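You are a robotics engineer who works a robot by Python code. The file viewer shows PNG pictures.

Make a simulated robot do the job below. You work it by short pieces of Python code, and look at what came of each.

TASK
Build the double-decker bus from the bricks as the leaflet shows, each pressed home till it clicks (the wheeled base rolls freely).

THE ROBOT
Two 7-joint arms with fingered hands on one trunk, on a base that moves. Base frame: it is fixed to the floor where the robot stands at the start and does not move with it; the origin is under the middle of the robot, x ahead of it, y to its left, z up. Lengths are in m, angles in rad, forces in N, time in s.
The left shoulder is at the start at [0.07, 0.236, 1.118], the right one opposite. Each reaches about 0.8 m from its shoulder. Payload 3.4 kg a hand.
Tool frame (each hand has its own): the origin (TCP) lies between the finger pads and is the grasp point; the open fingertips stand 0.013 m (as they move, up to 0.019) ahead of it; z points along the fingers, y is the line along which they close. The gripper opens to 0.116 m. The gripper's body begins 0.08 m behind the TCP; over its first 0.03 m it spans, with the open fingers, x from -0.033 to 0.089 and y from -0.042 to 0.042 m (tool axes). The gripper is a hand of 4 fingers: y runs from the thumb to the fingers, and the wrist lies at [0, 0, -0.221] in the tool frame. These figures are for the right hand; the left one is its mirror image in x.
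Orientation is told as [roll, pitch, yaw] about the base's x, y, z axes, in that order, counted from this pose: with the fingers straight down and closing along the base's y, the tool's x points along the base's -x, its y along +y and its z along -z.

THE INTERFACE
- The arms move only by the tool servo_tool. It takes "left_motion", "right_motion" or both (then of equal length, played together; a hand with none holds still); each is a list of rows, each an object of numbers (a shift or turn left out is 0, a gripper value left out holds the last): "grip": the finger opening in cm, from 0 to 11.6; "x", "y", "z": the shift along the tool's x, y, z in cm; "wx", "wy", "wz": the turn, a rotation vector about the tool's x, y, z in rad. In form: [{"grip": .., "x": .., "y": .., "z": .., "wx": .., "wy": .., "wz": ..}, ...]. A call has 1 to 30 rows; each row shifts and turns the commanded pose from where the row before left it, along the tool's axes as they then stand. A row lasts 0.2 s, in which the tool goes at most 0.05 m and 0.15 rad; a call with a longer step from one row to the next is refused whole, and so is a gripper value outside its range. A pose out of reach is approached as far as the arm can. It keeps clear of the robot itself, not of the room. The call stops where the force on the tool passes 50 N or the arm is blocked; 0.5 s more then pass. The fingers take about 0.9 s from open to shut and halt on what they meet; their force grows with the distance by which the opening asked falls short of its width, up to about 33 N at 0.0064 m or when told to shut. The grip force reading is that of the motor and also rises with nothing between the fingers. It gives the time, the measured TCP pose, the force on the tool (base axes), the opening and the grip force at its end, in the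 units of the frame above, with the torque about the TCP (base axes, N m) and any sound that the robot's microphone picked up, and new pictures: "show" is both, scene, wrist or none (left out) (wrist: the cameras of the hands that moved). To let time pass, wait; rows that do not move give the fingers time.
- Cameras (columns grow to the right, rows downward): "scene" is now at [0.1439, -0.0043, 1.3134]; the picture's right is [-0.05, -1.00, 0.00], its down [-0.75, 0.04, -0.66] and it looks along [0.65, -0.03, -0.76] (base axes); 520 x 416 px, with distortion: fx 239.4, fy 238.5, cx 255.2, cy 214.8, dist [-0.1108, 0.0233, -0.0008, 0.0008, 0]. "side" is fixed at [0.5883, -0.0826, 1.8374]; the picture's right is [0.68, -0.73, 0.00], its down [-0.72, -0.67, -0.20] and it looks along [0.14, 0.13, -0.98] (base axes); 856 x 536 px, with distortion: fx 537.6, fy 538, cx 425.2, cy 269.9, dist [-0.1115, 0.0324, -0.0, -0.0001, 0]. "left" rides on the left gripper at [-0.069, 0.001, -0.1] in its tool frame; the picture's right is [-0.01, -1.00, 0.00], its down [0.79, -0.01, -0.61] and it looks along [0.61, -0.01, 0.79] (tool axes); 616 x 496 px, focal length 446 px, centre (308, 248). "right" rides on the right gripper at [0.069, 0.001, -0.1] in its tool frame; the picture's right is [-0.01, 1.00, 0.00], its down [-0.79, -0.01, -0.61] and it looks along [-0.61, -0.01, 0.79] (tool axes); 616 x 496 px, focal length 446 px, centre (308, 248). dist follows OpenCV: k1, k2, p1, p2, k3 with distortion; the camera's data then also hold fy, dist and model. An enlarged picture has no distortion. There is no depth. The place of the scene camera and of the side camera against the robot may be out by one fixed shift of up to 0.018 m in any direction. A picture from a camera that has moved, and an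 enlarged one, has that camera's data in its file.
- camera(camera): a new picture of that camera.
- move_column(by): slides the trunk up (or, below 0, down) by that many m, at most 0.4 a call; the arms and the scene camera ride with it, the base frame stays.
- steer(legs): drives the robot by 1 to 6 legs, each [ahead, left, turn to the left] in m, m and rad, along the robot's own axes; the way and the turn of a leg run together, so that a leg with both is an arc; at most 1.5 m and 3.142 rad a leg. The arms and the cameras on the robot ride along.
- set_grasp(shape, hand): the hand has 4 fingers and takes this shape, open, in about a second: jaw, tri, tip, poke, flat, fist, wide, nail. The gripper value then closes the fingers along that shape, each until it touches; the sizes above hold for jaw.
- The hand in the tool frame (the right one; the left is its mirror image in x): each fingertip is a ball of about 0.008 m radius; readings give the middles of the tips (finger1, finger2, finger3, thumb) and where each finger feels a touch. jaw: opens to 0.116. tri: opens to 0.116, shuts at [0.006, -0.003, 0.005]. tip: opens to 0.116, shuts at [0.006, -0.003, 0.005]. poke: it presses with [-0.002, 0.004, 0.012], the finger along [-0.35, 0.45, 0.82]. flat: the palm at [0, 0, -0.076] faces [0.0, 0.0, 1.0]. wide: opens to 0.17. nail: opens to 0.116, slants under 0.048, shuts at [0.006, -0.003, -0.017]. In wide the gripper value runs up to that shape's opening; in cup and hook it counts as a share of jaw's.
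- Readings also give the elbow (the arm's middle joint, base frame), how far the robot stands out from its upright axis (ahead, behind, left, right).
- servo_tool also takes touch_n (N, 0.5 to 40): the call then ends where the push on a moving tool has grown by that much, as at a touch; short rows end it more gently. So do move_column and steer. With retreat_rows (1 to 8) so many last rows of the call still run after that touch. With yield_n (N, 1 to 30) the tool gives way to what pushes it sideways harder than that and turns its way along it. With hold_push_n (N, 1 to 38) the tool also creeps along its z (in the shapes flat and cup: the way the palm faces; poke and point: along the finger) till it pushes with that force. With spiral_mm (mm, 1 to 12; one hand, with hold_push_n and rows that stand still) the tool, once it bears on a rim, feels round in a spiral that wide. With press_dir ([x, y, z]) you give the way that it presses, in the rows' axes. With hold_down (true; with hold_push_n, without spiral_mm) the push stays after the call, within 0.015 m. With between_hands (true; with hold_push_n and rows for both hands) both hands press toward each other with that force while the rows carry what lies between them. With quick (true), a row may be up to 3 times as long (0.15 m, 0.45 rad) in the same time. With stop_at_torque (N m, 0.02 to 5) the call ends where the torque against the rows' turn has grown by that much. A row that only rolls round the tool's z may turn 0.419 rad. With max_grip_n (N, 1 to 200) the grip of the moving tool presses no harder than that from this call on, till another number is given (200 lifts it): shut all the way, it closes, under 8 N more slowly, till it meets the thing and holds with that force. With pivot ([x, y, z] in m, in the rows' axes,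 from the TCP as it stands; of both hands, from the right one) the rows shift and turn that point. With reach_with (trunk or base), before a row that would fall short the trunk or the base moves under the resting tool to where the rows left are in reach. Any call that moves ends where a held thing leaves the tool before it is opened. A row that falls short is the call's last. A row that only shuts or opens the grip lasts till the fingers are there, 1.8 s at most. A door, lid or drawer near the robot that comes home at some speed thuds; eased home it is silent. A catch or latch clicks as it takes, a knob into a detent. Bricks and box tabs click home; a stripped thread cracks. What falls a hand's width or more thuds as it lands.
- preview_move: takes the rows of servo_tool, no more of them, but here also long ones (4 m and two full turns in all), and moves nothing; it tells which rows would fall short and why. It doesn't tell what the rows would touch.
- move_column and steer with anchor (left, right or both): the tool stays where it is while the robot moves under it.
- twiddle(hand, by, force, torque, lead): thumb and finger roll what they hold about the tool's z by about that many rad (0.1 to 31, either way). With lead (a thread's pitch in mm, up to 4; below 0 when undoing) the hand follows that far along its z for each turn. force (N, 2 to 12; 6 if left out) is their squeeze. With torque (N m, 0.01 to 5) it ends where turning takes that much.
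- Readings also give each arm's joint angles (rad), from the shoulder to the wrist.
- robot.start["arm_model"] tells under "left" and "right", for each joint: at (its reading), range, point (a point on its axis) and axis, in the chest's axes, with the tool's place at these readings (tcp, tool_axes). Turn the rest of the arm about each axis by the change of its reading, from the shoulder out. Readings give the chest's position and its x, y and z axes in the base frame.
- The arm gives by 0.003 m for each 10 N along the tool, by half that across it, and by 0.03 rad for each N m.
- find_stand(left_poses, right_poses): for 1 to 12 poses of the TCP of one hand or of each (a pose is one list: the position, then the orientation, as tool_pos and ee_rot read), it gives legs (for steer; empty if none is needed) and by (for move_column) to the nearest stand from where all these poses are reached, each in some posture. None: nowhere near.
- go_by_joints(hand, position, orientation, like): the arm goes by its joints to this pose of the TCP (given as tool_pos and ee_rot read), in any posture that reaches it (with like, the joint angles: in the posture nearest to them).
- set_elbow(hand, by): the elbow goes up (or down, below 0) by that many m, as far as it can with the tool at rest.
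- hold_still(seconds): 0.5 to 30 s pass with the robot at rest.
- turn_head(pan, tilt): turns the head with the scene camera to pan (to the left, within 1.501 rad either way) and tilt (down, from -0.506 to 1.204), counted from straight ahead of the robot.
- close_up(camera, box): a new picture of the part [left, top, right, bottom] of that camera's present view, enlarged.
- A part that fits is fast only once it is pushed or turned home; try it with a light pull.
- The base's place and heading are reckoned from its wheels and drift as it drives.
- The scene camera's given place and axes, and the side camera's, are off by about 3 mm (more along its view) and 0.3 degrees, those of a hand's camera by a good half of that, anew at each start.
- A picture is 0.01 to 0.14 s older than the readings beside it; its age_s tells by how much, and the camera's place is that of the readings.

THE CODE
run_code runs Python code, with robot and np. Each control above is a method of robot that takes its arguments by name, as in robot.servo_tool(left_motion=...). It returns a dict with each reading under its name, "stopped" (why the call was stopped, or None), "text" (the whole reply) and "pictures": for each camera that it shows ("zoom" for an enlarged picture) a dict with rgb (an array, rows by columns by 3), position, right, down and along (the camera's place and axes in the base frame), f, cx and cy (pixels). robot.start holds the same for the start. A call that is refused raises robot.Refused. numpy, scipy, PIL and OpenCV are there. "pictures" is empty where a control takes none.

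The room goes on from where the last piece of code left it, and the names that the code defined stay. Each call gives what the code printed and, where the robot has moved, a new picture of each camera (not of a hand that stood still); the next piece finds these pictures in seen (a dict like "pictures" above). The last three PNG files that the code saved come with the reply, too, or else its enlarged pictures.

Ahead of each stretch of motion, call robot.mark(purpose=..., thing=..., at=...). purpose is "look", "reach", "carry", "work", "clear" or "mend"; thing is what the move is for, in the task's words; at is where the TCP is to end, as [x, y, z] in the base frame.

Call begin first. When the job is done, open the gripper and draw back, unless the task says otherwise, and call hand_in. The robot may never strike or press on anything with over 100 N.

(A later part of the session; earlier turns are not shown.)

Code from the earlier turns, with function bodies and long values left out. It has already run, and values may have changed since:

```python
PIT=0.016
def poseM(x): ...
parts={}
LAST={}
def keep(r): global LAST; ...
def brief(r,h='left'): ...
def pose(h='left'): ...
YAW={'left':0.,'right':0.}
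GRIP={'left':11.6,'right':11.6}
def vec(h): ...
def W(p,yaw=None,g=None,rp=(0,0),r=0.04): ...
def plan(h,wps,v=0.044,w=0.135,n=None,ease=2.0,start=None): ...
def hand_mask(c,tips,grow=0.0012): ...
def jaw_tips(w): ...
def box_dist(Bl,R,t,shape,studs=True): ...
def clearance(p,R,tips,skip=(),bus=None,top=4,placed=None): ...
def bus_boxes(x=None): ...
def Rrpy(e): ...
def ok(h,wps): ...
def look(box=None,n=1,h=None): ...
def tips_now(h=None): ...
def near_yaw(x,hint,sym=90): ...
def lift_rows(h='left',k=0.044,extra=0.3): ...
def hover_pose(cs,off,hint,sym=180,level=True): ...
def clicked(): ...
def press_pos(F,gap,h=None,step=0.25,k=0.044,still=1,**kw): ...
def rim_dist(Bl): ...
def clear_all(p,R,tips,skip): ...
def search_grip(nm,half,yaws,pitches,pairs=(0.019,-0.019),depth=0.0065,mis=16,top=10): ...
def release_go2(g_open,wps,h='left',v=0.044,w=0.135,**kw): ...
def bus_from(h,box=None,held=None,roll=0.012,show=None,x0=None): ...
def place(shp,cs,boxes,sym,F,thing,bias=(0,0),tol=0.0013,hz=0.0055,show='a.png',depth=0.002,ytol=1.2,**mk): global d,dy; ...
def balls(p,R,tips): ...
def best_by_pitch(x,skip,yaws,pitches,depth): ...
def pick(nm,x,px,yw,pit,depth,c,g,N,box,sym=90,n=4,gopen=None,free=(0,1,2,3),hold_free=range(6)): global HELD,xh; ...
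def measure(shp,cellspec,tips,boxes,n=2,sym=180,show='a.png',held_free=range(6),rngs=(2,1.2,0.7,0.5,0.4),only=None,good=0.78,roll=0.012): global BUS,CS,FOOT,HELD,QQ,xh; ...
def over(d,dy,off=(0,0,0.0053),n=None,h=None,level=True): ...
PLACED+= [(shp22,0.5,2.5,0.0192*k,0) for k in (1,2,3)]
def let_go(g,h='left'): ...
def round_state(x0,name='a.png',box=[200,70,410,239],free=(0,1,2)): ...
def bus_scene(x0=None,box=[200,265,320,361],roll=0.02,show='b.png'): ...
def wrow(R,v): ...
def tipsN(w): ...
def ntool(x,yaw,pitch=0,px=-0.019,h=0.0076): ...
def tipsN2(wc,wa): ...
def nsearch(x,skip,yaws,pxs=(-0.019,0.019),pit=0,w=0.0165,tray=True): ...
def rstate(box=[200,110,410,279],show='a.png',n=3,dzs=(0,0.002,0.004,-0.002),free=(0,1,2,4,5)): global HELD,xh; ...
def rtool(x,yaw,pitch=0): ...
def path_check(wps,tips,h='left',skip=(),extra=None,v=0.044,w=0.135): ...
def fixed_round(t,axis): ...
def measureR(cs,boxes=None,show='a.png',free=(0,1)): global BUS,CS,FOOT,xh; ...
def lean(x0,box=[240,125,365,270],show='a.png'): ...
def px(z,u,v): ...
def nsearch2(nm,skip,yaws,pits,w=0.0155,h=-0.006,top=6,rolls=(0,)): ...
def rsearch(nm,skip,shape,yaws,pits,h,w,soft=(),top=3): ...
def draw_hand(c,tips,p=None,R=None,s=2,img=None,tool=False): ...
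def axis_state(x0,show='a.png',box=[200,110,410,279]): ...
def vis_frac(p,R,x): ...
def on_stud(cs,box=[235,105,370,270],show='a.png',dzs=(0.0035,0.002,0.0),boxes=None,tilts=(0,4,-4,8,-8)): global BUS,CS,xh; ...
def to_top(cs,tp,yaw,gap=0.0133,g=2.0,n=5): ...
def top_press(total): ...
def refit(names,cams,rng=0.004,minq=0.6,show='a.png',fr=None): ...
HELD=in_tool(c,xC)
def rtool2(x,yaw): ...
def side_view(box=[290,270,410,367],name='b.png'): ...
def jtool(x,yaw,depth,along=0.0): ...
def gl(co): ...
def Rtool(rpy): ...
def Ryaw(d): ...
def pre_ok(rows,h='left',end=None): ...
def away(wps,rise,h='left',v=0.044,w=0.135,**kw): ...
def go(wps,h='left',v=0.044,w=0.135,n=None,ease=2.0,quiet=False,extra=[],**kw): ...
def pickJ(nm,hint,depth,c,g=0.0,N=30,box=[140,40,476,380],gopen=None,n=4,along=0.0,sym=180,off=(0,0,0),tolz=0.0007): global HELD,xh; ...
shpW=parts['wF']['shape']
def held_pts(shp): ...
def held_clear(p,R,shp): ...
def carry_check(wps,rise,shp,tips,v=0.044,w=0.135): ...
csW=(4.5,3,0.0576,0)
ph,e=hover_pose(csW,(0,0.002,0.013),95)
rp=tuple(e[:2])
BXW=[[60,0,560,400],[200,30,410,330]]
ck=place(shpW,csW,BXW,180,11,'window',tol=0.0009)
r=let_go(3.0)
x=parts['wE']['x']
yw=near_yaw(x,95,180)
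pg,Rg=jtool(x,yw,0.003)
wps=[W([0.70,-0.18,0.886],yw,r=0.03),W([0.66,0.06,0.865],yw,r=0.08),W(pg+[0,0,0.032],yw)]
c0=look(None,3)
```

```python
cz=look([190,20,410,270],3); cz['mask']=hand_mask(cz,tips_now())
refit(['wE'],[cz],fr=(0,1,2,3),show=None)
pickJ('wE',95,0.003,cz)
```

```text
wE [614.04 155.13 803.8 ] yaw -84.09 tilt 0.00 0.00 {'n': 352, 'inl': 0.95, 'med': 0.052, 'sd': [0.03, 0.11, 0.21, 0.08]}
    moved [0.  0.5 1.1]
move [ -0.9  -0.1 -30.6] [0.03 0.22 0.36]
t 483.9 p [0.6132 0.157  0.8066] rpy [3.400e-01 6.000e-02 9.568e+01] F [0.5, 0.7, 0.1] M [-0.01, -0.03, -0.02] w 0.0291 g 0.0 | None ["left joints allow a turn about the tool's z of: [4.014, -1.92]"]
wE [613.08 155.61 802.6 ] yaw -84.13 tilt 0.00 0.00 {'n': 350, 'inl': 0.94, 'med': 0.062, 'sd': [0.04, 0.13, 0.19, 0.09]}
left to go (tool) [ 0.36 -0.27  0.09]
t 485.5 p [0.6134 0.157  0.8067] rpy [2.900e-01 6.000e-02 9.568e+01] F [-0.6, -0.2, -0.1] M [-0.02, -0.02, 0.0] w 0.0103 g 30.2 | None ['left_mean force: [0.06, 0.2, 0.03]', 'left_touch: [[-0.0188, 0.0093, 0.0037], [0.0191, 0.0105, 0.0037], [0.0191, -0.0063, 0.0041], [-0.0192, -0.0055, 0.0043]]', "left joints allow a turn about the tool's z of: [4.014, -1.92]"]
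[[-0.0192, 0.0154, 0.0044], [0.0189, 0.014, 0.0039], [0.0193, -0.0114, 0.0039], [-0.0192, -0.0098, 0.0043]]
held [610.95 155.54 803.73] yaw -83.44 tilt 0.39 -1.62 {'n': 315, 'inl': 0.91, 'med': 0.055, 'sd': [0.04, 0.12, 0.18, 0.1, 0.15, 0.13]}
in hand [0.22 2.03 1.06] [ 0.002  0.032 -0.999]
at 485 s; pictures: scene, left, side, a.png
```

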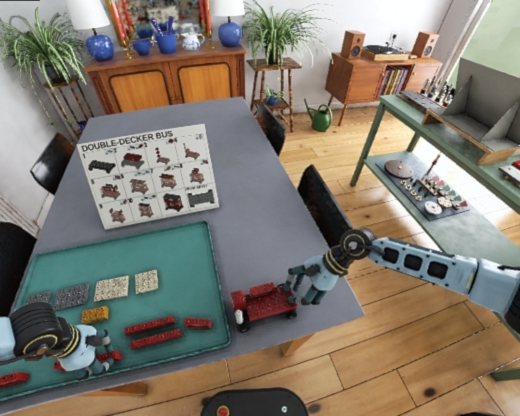

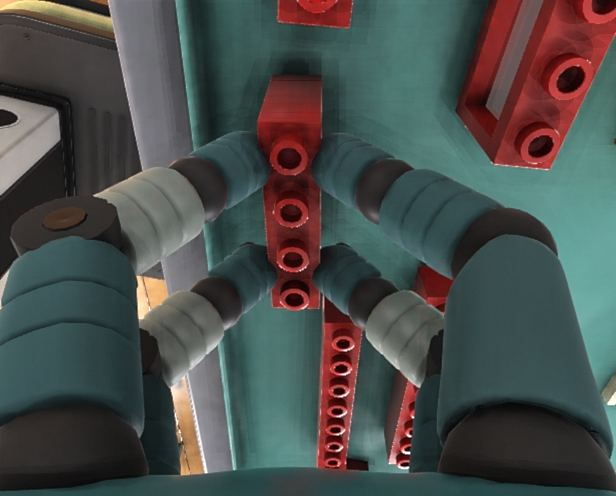

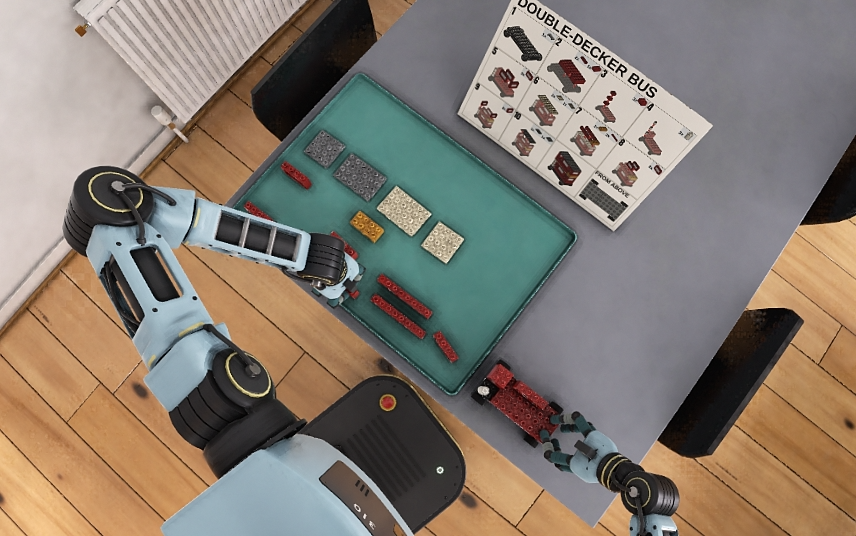

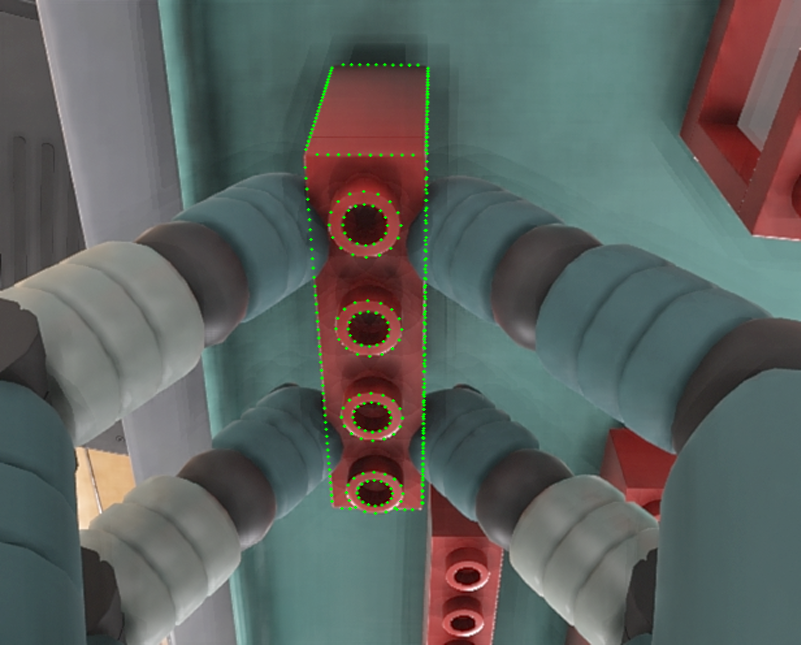

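```python
csW=(4.5,0,0.0576,0)
ph,e=hover_pose(csW,(0,-0.001,0.012),95); print(ph,e); rp=tuple(e[:2])
wps=[W([0.635,0.10,0.872],95,rp=rp,r=0.03),W([0.635,-0.03,0.88],94,rp=rp,r=0.05),W([0.608,-0.17,0.885],e[2],rp=rp,r=0.05),W(ph+[-0.02,0,0.012],e[2],rp=rp,r=0.015),W(ph,e[2],rp=rp)]
carry_check(wps,0.03,shpW,tips_now())
robot.mark(purpose='carry',thing='second window',at=list(map(float,ph-[0,0,0.012])))
away(wps,0.03); print(tips_now())
d,dy=measure(shpW,csW,tips_now(),BXW)
```

```text
[ 0.65215678 -0.25517244  0.86172931] [ 1.84480558  0.1300205  92.80759521]
rows 13 part [(7.9, 'bus2', 12), (13.3, 'bus9', 10), (22.0, 'wD', 0), (25.9, 'l8B', 1)] hand [(17.3, 'bus10', 12), (18.6, 'bus9', 10), (29.9, 'bus6', 11), (39.5, 'wD', 0)]
t 490.2 p [ 0.6526 -0.2553  0.8603] rpy [ 1.43  0.11 92.99] F [0.0, -0.3, -0.3] M [-0.04, -0.01, 0.0] w 0.0103 g 30.0 | None ['left_touch: [[-0.0186, 0.0101, 0.0034], [0.0186, 0.0097, 0.0034], [0.0195, -0.0056, 0.0041], [-0.0193, -0.0059, 0.0038]]', "left joints allow a turn about the tool's z of: [4.712, -1.745]"]
   err mm [ 0.44 -0.13 -1.43] rows 17
[[-0.0185, 0.0142, 0.004], [0.0189, 0.014, 0.0039], [0.0193, -0.0114, 0.0039], [-0.0192, -0.0098, 0.0043]]
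held [ 651.7  -256.    858.23] yaw -85.93 tilt -0.21 -0.40 {'n': 611, 'inl': 0.92, 'med': 0.063, 'sd': [0.03, 0.09, 0.13, 0.09, 0.11, 0.12]}
bus  [ 675.52 -254.1   790.49] yaw -86.32 tilt 0.00 0.00 {'n': 891, 'inl': 0.75, 'med': 0.111, 'sd': [0.04, 0.05, 0.14, 0.05]}
FOOT off along/across/up [ 0.53  0.36 10.14] yaw 0.39 in hand [0.38 1.73 1.42]
at 490 s; pictures: scene, left, side, a.png
```

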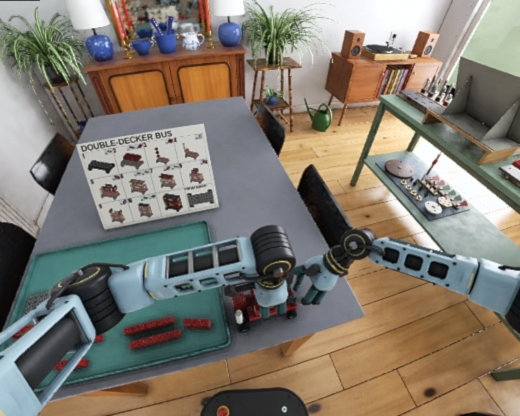

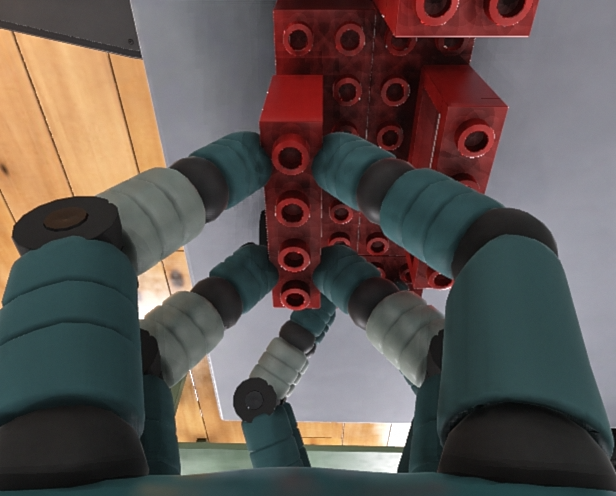

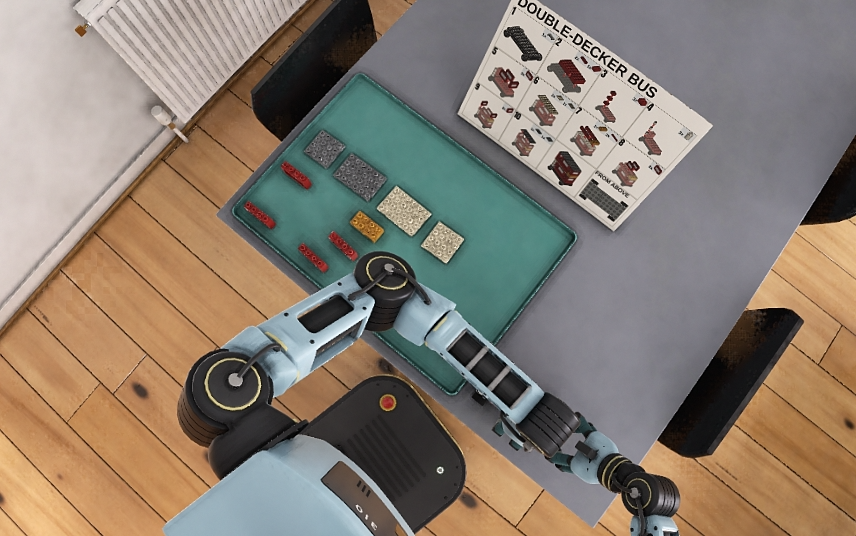

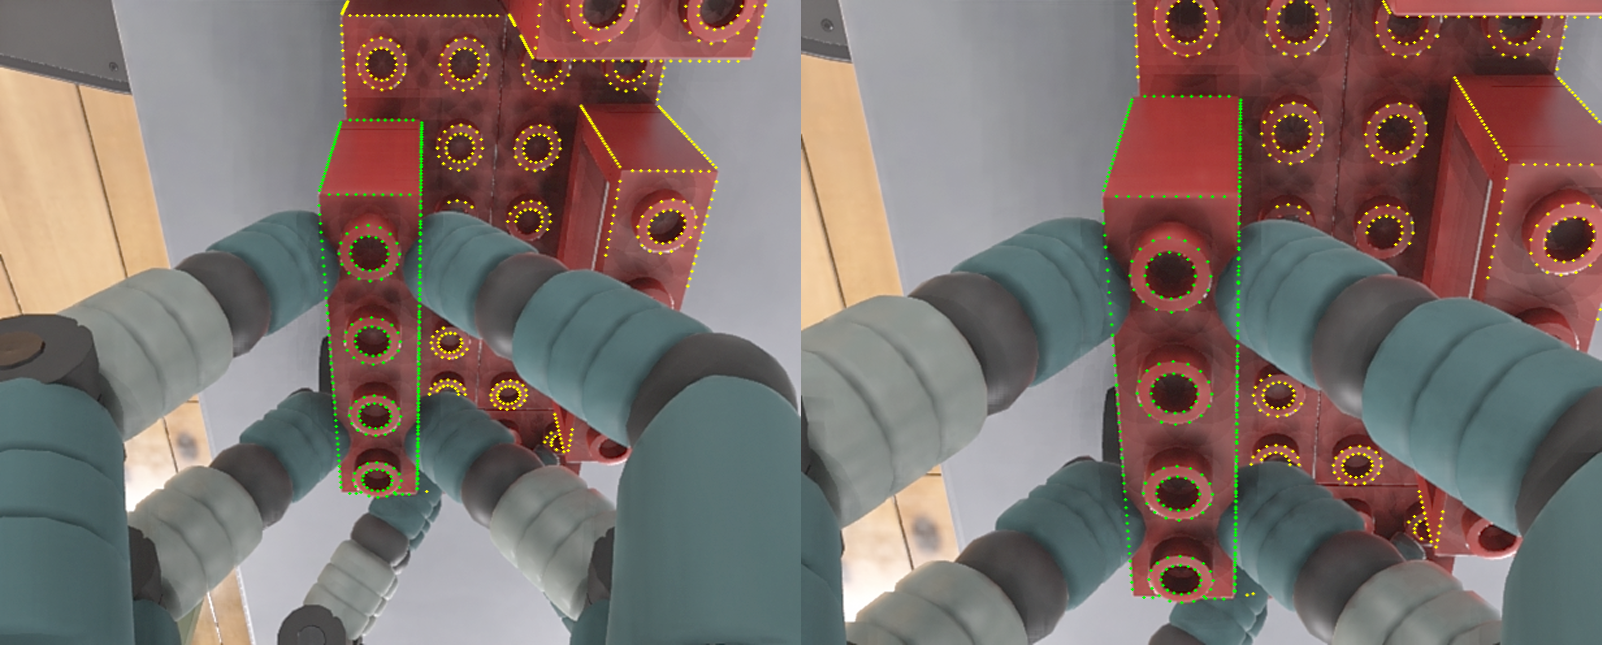

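```python
ck=place(shpW,csW,BXW,180,10,'second window',tol=0.0009); print(ck)
```

```text
t 491.0 p [ 0.6531 -0.2537  0.8558] rpy [ 1.38  0.23 92.48] F [-0.3, -1.0, -0.1] M [0.0, 0.0, -0.04] w 0.0102 g 29.9 | None ['left_touch: [[-0.0183, 0.0094, 0.004], [0.0192, 0.0096, 0.0039], [0.0186, -0.0069, 0.004], [-0.0195, -0.0058, 0.0048]]', "left joints allow a turn about the tool's z of: [4.712, -1.745]"]
held [ 651.74 -255.75  853.87] yaw -86.61 tilt -0.33 0.00 {'n': 547, 'inl': 0.93, 'med': 0.053, 'sd': [0.03, 0.09, 0.14, 0.1, 0.11, 0.15]}
bus  [ 675.6  -254.35  790.77] yaw -86.39 tilt 0.00 0.00 {'n': 881, 'inl': 0.75, 'med': 0.108, 'sd': [0.04, 0.04, 0.12, 0.05]}
FOOT off along/across/up [0.11 0.08 5.5 ] yaw -0.22 in hand [0.43 1.7  1.51]
t 492.2 p [ 0.6532 -0.2548  0.8544] rpy [ 1.38  0.23 92.48] F [1.0, 0.8, 2.7] M [0.03, -0.04, 0.06] w 0.0097 g 29.8 | None ['left_touch: [[-0.0193, 0.0091, 0.0037], [0.018, 0.0091, 0.0037], [0.0193, -0.0068, 0.0036], [-0.0195, -0.0062, 0.0042]]', "left joints allow a turn about the tool's z of: [4.712, -1.745]"]
held [ 650.86 -255.86  852.08] yaw -86.34 tilt -0.78 0.32 {'n': 543, 'inl': 0.92, 'med': 0.05, 'sd': [0.03, 0.09, 0.14, 0.1, 0.11, 0.14]}
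bus  [ 674.3  -254.7   790.57] yaw -86.26 tilt 0.00 0.00 {'n': 896, 'inl': 0.74, 'med': 0.112, 'sd': [0.04, 0.05, 0.13, 0.05]}
FOOT off along/across/up [0.14 0.28 3.91] yaw -0.08 in hand [0.36 1.1  1.36]
t 493.1 p [ 0.6526 -0.2538  0.8501] rpy [ 1.26  0.11 92.7 ] F [1.2, 0.7, 12.6] M [0.1, 0.01, 0.02] w 0.0103 g 29.4 | None ['left_touch: [[-0.0189, 0.0084, 0.005], [0.0181, 0.0088, 0.0042], [0.0188, -0.0067, 0.0041], [-0.0188, -0.0066, 0.0035]]', "left joints allow a turn about the tool's z of: [4.712, -1.745]", 'heard: click']
held [ 651.16 -255.05  848.28] yaw -86.16 tilt -0.74 0.56 {'n': 525, 'inl': 0.93, 'med': 0.046, 'sd': [0.03, 0.13, 0.18, 0.1, 0.17, 0.14]}
bus  [ 674.54 -253.5   790.38] yaw -86.20 tilt 0.00 0.00 {'n': 907, 'inl': 0.72, 'med': 0.118, 'sd': [0.04, 0.05, 0.12, 0.05]}
FOOT off along/across/up [0.46 0.16 0.3 ] yaw 0.04 in hand [0.51 0.99 1.02]
click True [[-0.0185, 0.0142, 0.004], [0.0187, 0.013, 0.0049], [0.0193, -0.0114, 0.0039], [-0.0191, -0.0106, 0.0039]]
True
at 493 s; pictures: scene, left, side, a.png
```

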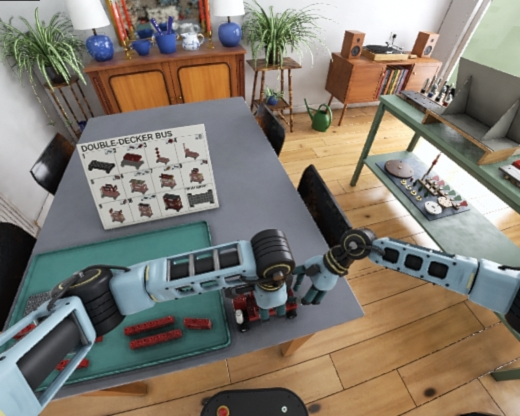

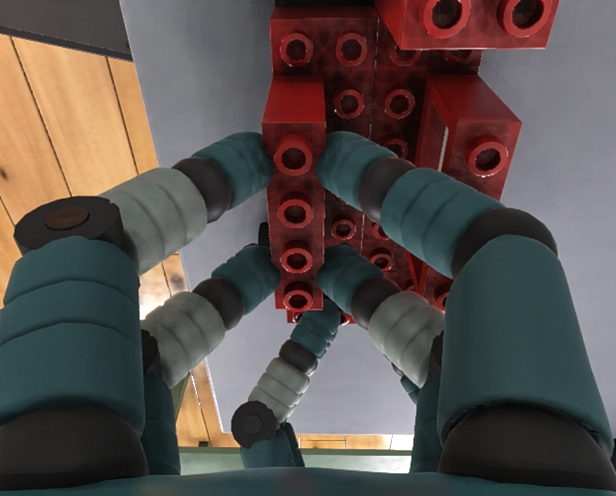

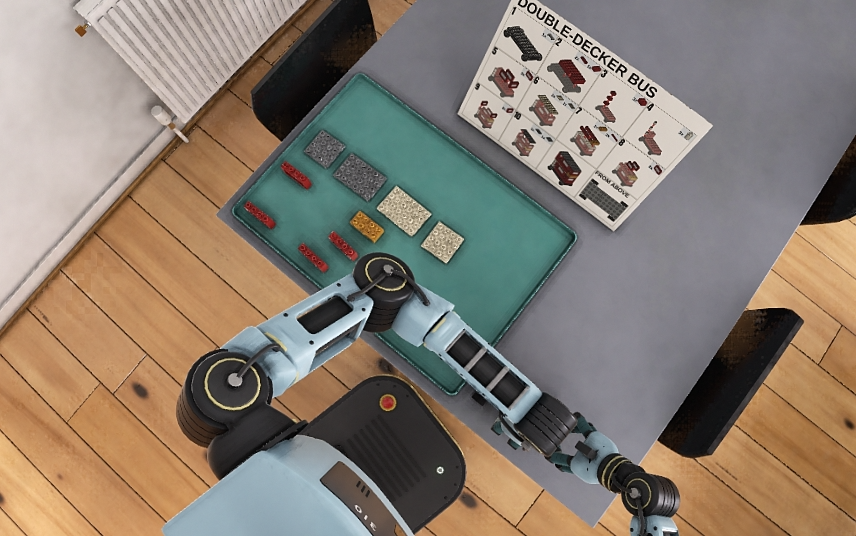

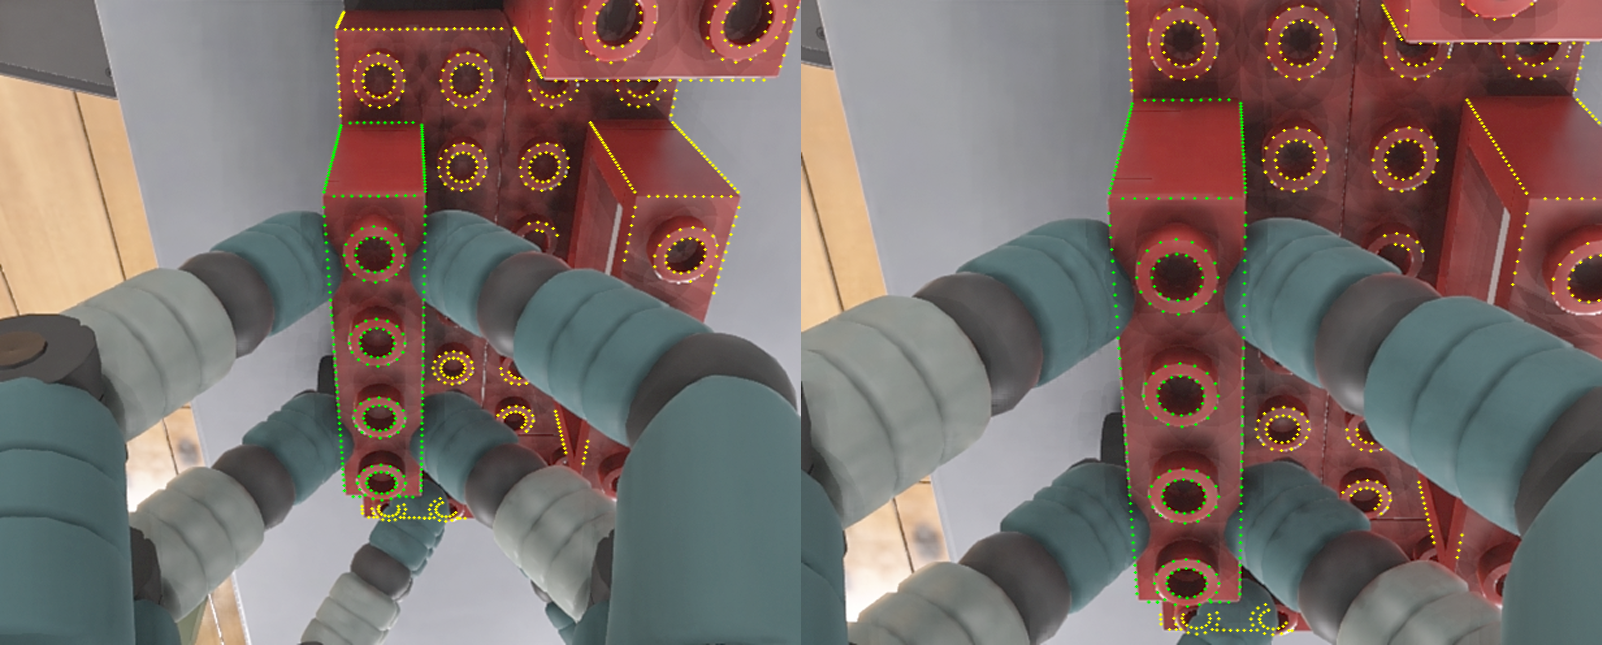

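```python
PLACED.append((shpW,)+csW)
robot.mark(purpose='clear',thing='bus (right hand stops steadying it)',at=[0.686,-0.425,0.85])
pr,Rr=pose('right'); print(LAST['right_ft_force'],YAW,GRIP)
pre,ex=lift_rows('right',extra=0.6)
st=vec('right'); st[2]+=ex
rowsR,XR=plan('right',[W([0.683,-0.36,0.835],95,2.5,rp=(0,-35),r=0.02),W([0.688,-0.425,0.85],94,6.5,rp=(0,-35))],'v' and 0.035,0.135,start=st) if False else plan('right',[W([0.683,-0.36,0.835],95,2.5,rp=(0,-35),r=0.02),W([0.688,-0.425,0.85],94,6.5,rp=(0,-35))],0.035,0.135,start=st)
pre_ok(pre+rowsR,'right',XR[-1])
r=keep(robot.servo_tool(right_motion=pre+rowsR)); YAW['right']=94; GRIP['right']=6.5; brief(r,'right'); brief(r,'left')
```

```text
[1.3, -0.9, 9.5] {'left': np.float64(92.63764128116595), 'right': np.float64(94.8)} {'left': np.float64(0.0), 'right': np.float64(1.6)}
t 496.3 p [ 0.6881 -0.4243  0.8505] rpy [-6.000e-02 -3.466e+01  9.379e+01] F [-0.2, -0.5, 0.7] M [0.0, 0.03, -0.01] w 0.0653 g 0.1 | None ['left_touch: [[-0.0191, 0.0095, 0.0037], [0.0177, 0.0088, 0.0037], [0.0186, -0.0062, 0.0035], [-0.02, -0.0063, 0.0037]]', "right joints allow a turn about the tool's z of: [2.967, -3.142]"]
t 496.3 p [ 0.6526 -0.2543  0.8499] rpy [ 1.26  0.   92.7 ] F [0.1, -0.4, 13.6] M [0.08, -0.03, 0.06] w 0.0104 g 30.5 | None ['left_touch: [[-0.0191, 0.0095, 0.0037], [0.0177, 0.0088, 0.0037], [0.0186, -0.0062, 0.0035], [-0.02, -0.0063, 0.0037]]', "right joints allow a turn about the tool's z of: [2.967, -3.142]"]
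at 496 s; pictures: scene, right, side
```

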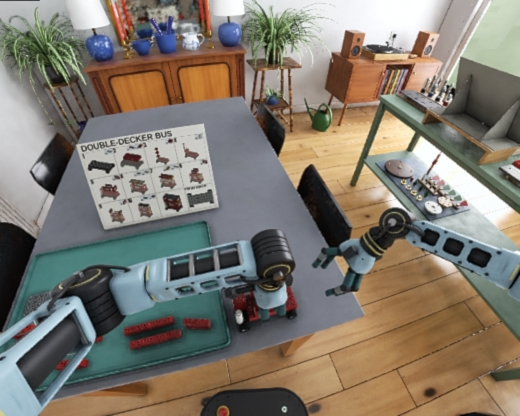

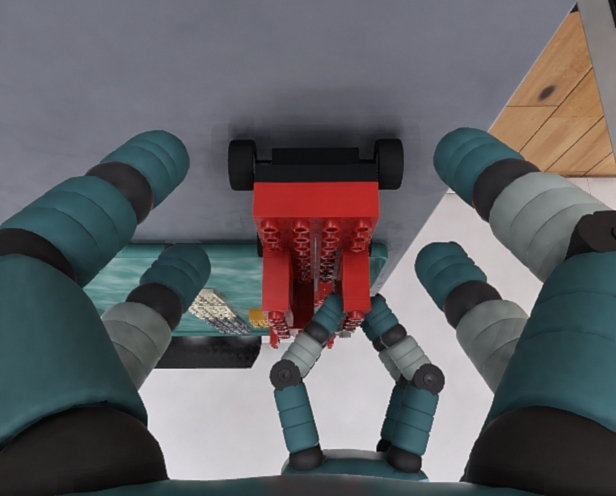

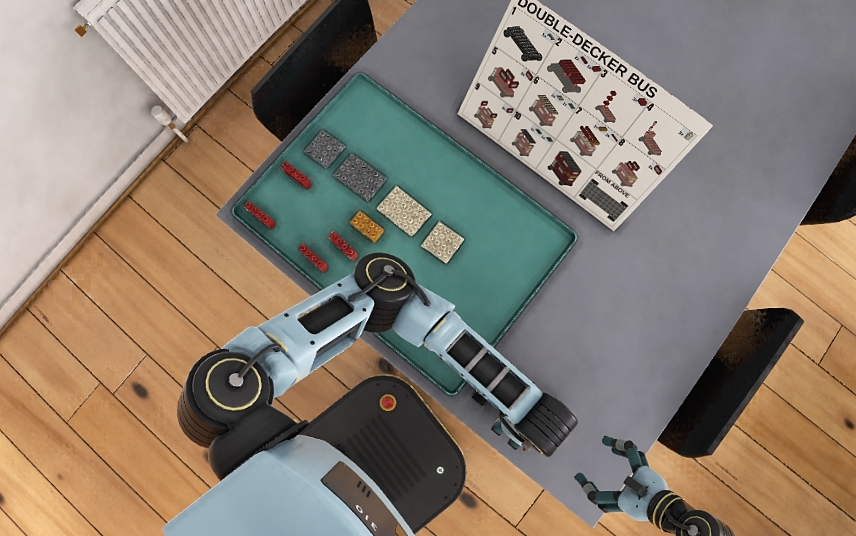

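```python
robot.mark(purpose='clear',thing='second window',at=list(map(float,pose('left')[0]+[0,0,0.025])))
r=let_go(3.0); assert r['left_gripper_width']>0.027
xb,c=bus_from('left',[60,0,560,400],roll=0.006,show='a.png'); BUS=xb
```

```text
t 497.9 p [ 0.6523 -0.2542  0.8513] rpy [ 1.6   0.17 92.59] F [-0.2, 0.2, 0.0] M [-0.03, 0.01, 0.01] w 0.0298 g 0.0 | None ['left_mean force: [-0.06, -0.1, -0.15]', "left joints allow a turn about the tool's z of: [4.712, -1.745]"]
   rows 4 tips [[-0.0191, 0.0224, 0.0048], [0.0195, 0.0243, 0.004], [0.0193, -0.0225, 0.0043], [-0.0189, -0.0233, 0.0048]] touch None
bus left [ 675.27 -255.55  790.69] yaw -86.31 tilt 0.00 0.00 {'n': 863, 'inl': 0.62, 'med': 0.13, 'sd': [0.04, 0.05, 0.1, 0.05]}
   tips [[3.26, -1.29, 55.1], [5.67, -1.45, 56.0], [5.72, 1.47, 54.4], [3.33, 1.57, 53.84]]
at 498 s; pictures: scene, left, side, a.png
```

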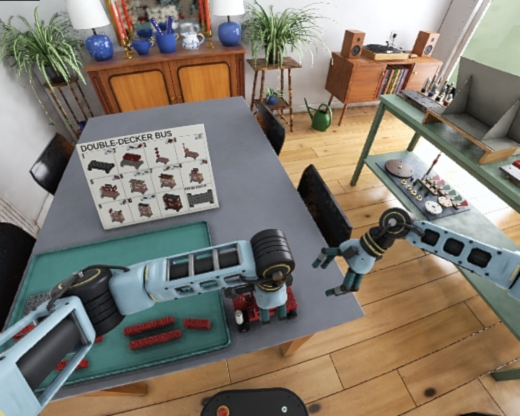

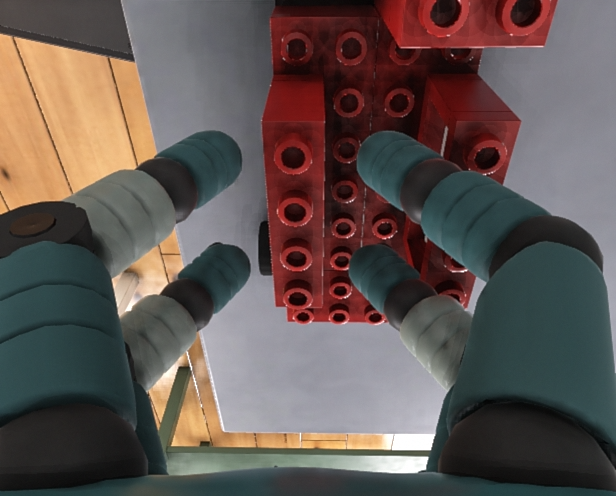

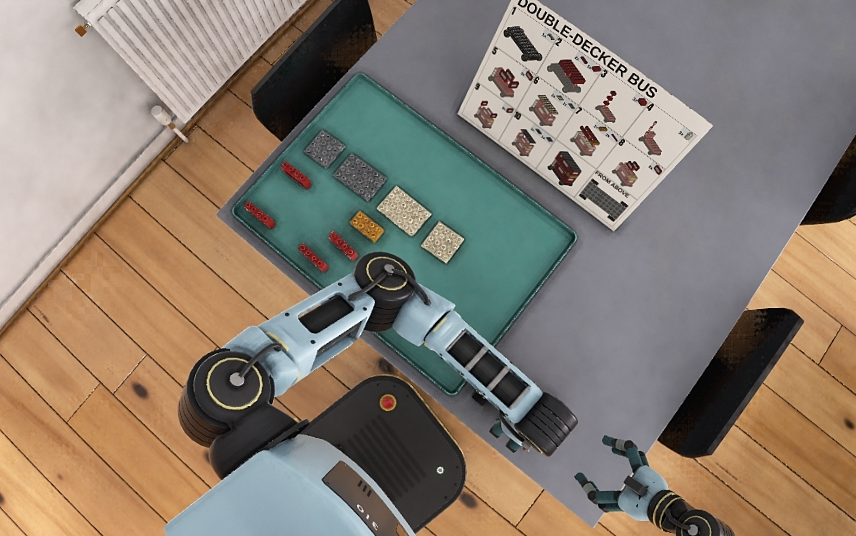

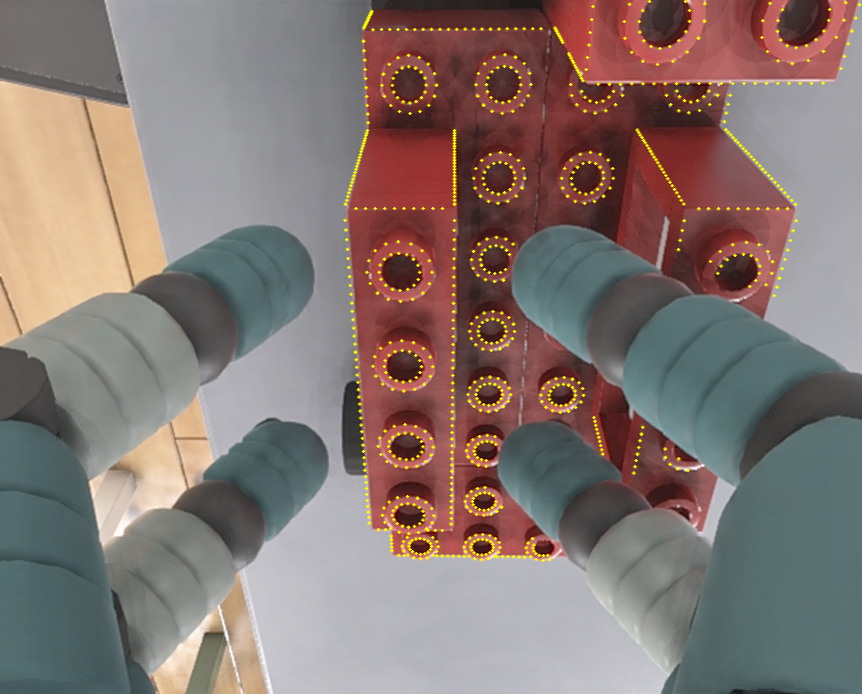

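```python
x=parts['wG']['x']; yw=near_yaw(x,95,180); pg,Rg=jtool(x,yw,0.003); print(yw)
wps=[W([0.654,-0.21,0.886],90,r=0.03),W([0.66,-0.12,0.882],80,r=0.04),W(pg+[0,0,0.032],yw)]
carry_check(wps,0.026,None,jaw_tips(0.03))
robot.mark(purpose='reach',thing='third window',at=list(map(float,pg)))
away(wps,0.026)
cz=look([190,20,410,290],3); cz['mask']=hand_mask(cz,tips_now())
refit(['wG'],[cz],fr=(0,1,2,3),show='b.png',rng=0.005)
```

```text
77.05415929033171
rows 7 part [] hand [(17.0, 'bus6', 1), (19.1, 'bus11', 0), (23.3, 'wG', 6)]
t 500.6 p [ 0.6601 -0.0762  0.8358] rpy [ 0.11 -0.17 77.29] F [-0.4, 0.2, -0.3] M [0.0, 0.01, 0.03] w 0.0298 g 0.1 | None ["left joints allow a turn about the tool's z of: [4.363, -2.443]"]
   err mm [-0.83  0.62 -0.9 ] rows 11
wG [660.33 -75.71 801.58] yaw -102.81 tilt 0.00 0.00 {'n': 350, 'inl': 0.95, 'med': 0.049, 'sd': [0.04, 0.1, 0.21, 0.08]}
    moved [-0.6  1.1 -1.1]
at 501 s; pictures: scene, left, side, b.png
```

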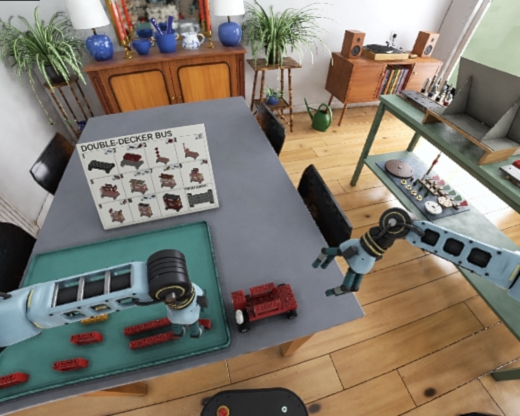

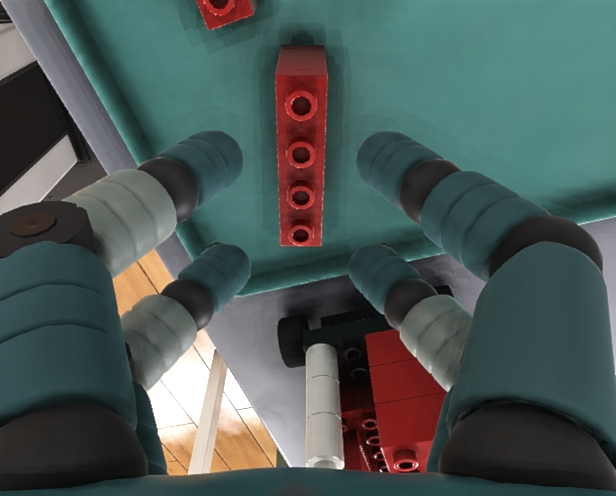

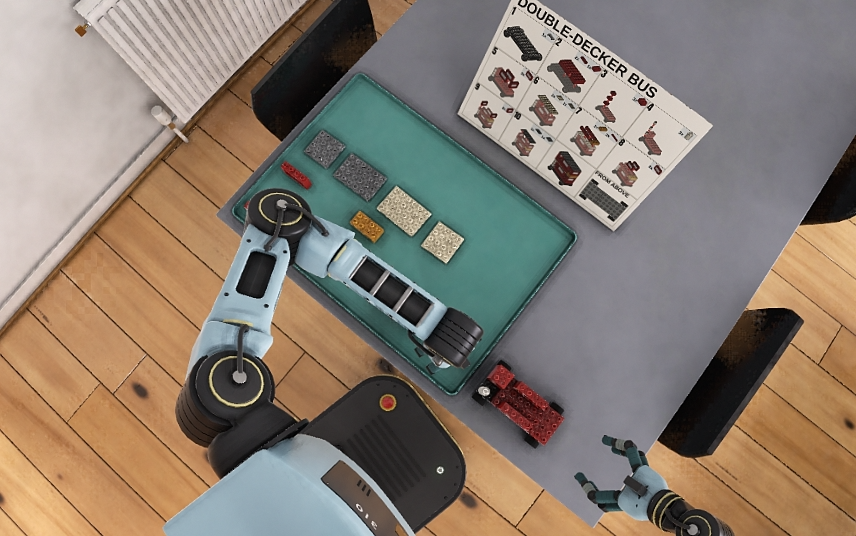

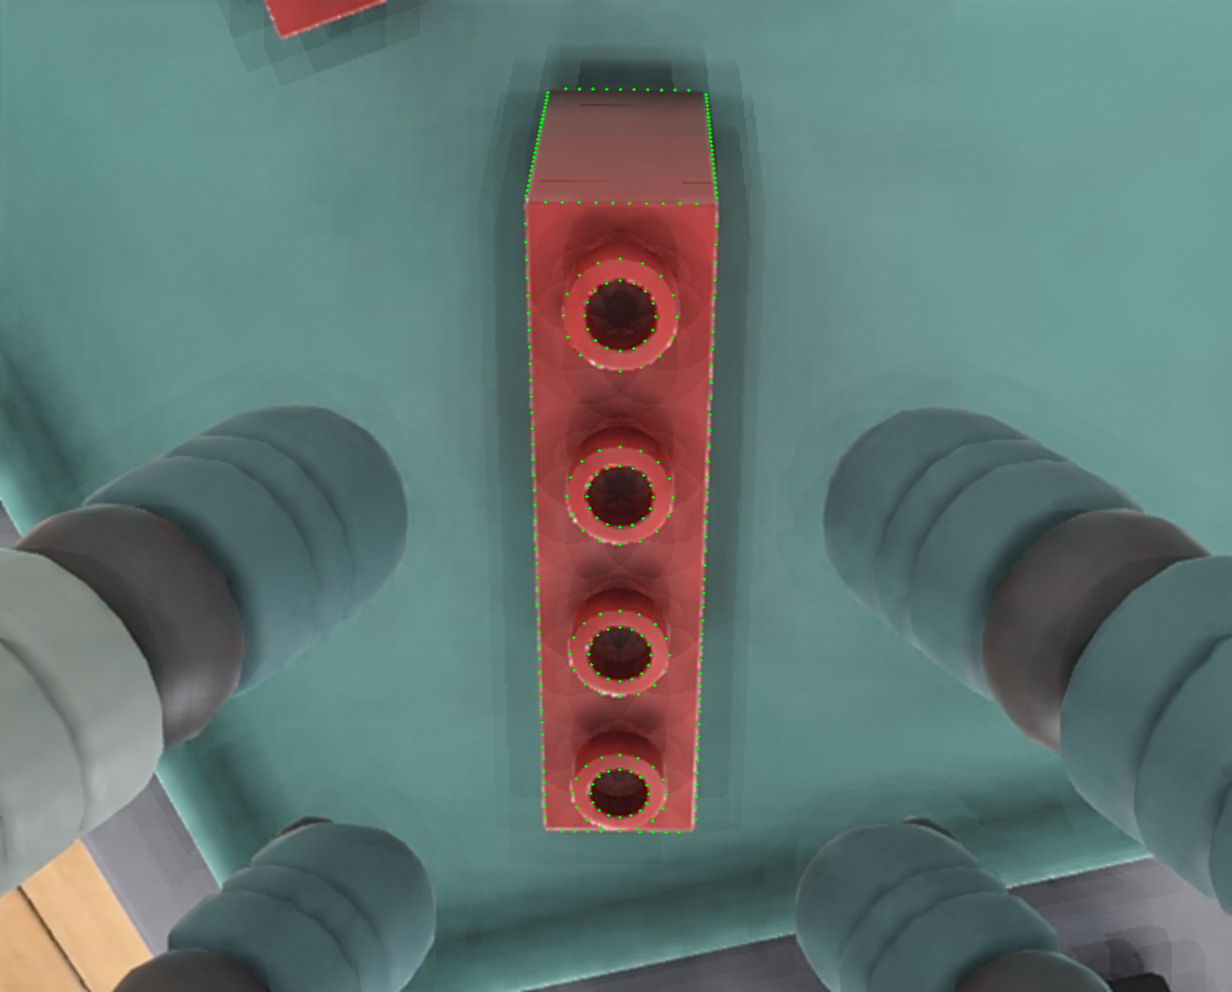

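```python
pickJ('wG',77,0.003,cz)
xs=bus_scene(show=None); print((xs-BUS)[:2]*1000)
csW=(9,1.5,0.0576,1)
ph,e=hover_pose(csW,(0.001,0,0.012),4); print(ph,e); rp=tuple(e[:2])
wps=[W([0.662,-0.10,0.908],65,rp=rp,r=0.025),W([0.672,-0.22,0.912],30,rp=rp,r=0.05),W(ph+[0.001,-0.008,0.045],e[2],rp=rp,r=0.015),W(ph,e[2],rp=rp)]
carry_check(wps,0.04,shpW,tips_now())
print(clearance(ph-[0,0,0.012],Rrpy(e),jaw_tips(0.03),top=3))
```

```text
move [  0.2   1.5 -31. ] [-0.3  -0.16 -0.06]
t 501.7 p [ 0.661  -0.0765  0.8044] rpy [-0.17  0.11 77.29] F [-0.1, -0.4, -0.7] M [0.0, 0.04, -0.01] w 0.0298 g 0.1 | None ["left joints allow a turn about the tool's z of: [4.538, -2.443]"]
wG [659.87 -75.79 802.74] yaw -102.85 tilt 0.00 0.00 {'n': 350, 'inl': 0.95, 'med': 0.06, 'sd': [0.04, 0.12, 0.2, 0.08]}
left to go (tool) [-0.68  0.    0.01]
t 503.1 p [ 0.661  -0.0763  0.8044] rpy [-0.17  0.11 77.29] F [0.3, -0.4, -0.3] M [-0.02, 0.02, 0.02] w 0.0118 g 30.1 | None ['left_mean force: [0.08, -0.04, 0.16]', 'left_touch: [[-0.0187, 0.0082, 0.0047], [0.0187, 0.0092, 0.0032], [0.0194, -0.0067, 0.0032], [-0.019, -0.0067, 0.0044]]', "left joints allow a turn about the tool's z of: [4.538, -2.443]"]
[[-0.0186, 0.0127, 0.0054], [0.0192, 0.0138, 0.004], [0.0196, -0.0104, 0.0033], [-0.0187, -0.0125, 0.0028]]
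held [658.93 -75.66 803.4 ] yaw -103.54 tilt -0.60 -1.87 {'n': 277, 'inl': 0.97, 'med': 0.054, 'sd': [0.05, 0.12, 0.19, 0.13, 0.15, 0.22]}
in hand [-0.45  0.9   1.37] [ 0.001  0.03  -1.   ]
bus scene [ 675.19 -256.63  788.5 ] yaw -86.25 tilt 0.00 0.00 {'n': 1861, 'inl': 0.39, 'med': 0.248, 'sd': [0.02, 0.02, 0.02]}
[-0.08087124 -1.0815064 ]
[ 0.67959231 -0.32937371  0.86162655] [1.72523471 0.04774256 4.51174168]
rows 13 part [(7.9, 'bus3', 12), (16.9, 'bus10', 9), (17.8, 'bus9', 4), (18.5, 'bus6', 5)] hand [(19.4, 'bus10', 12), (45.5, 'bus6', 7), (46.7, 'bus9', 5), (46.8, 'bus11', 7)]
[(5.5, 'bus10', 0), (6.0, 'bus11', 1), (23.4, 'bus3', 1)]
at 503 s; pictures: scene, left, side, a.png
```

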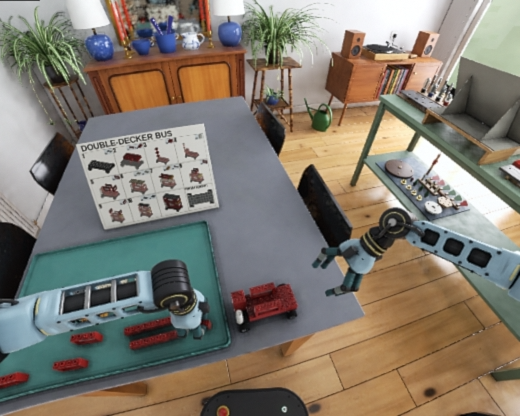

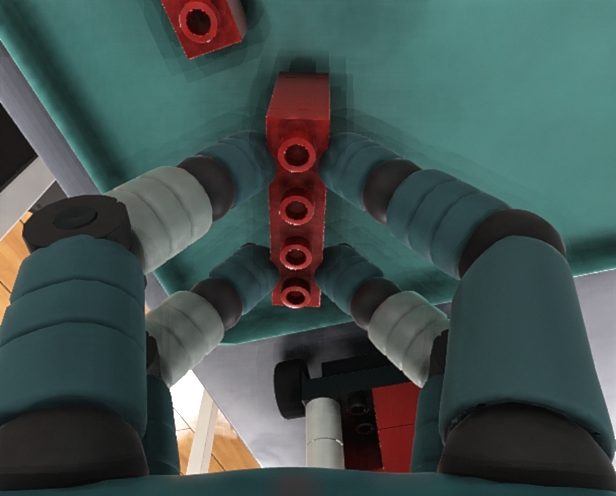

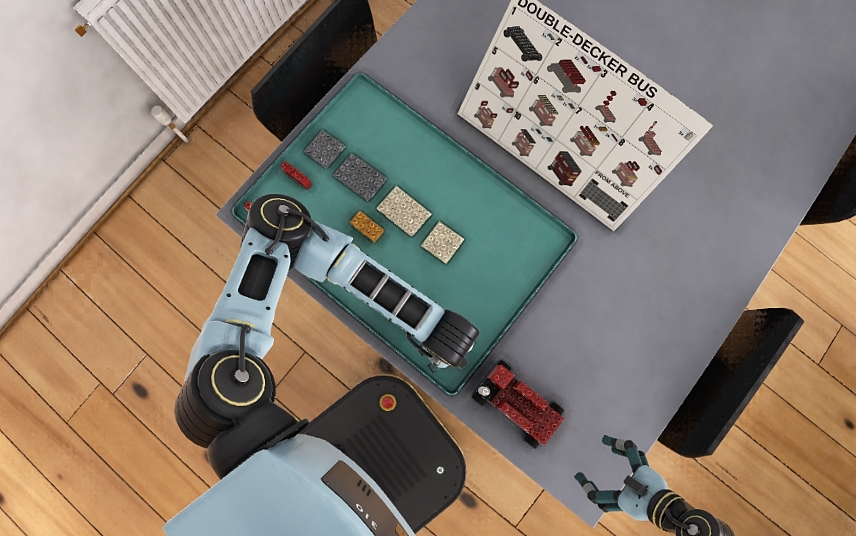

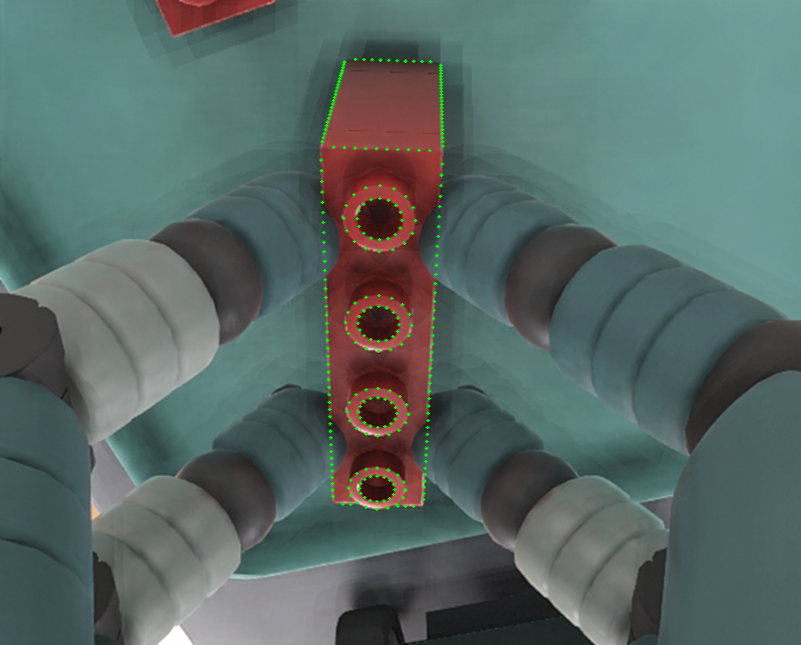

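```python
robot.mark(purpose='carry',thing='front window',at=list(map(float,ph-[0,0,0.012])))
away(wps,0.04); print(tips_now())
BXF=[[0,0,500,400],[150,30,410,330]]
d,dy=measure(shpW,csW,tips_now(),BXF)
z=side_view([190,110,440,312])
```

```text
t 507.1 p [ 0.6789 -0.3288  0.8635] rpy [1.78 0.06 4.24] F [0.7, 0.6, 0.6] M [0.06, -0.01, -0.03] w 0.0118 g 30.2 | None ['left_touch: [[-0.019, 0.0086, 0.005], [0.0189, 0.0089, 0.0047], [0.019, -0.0074, 0.0043], [-0.0198, -0.0075, 0.0044]]', "left joints allow a turn about the tool's z of: [2.967, -3.142]"]
   err mm [-0.69  0.57  1.87] rows 17
[[-0.0186, 0.0127, 0.0054], [0.0192, 0.0138, 0.004], [0.0196, -0.0104, 0.0033], [-0.0187, -0.0125, 0.0028]]
held [ 677.87 -329.14  861.58] yaw -176.35 tilt -0.56 -0.13 {'n': 551, 'inl': 0.89, 'med': 0.067, 'sd': [0.09, 0.03, 0.14, 0.1, 0.16, 0.11]}
bus  [ 673.99 -254.48  791.64] yaw -86.37 tilt 0.00 0.00 {'n': 923, 'inl': 0.72, 'med': 0.103, 'sd': [0.04, 0.04, 0.11, 0.04]}
FOOT off along/across/up [ 3.14 -0.79 12.34] yaw 0.02 in hand [-0.44  0.94  1.45]
at 507 s; pictures: scene, left, side, a.png, b.png
```

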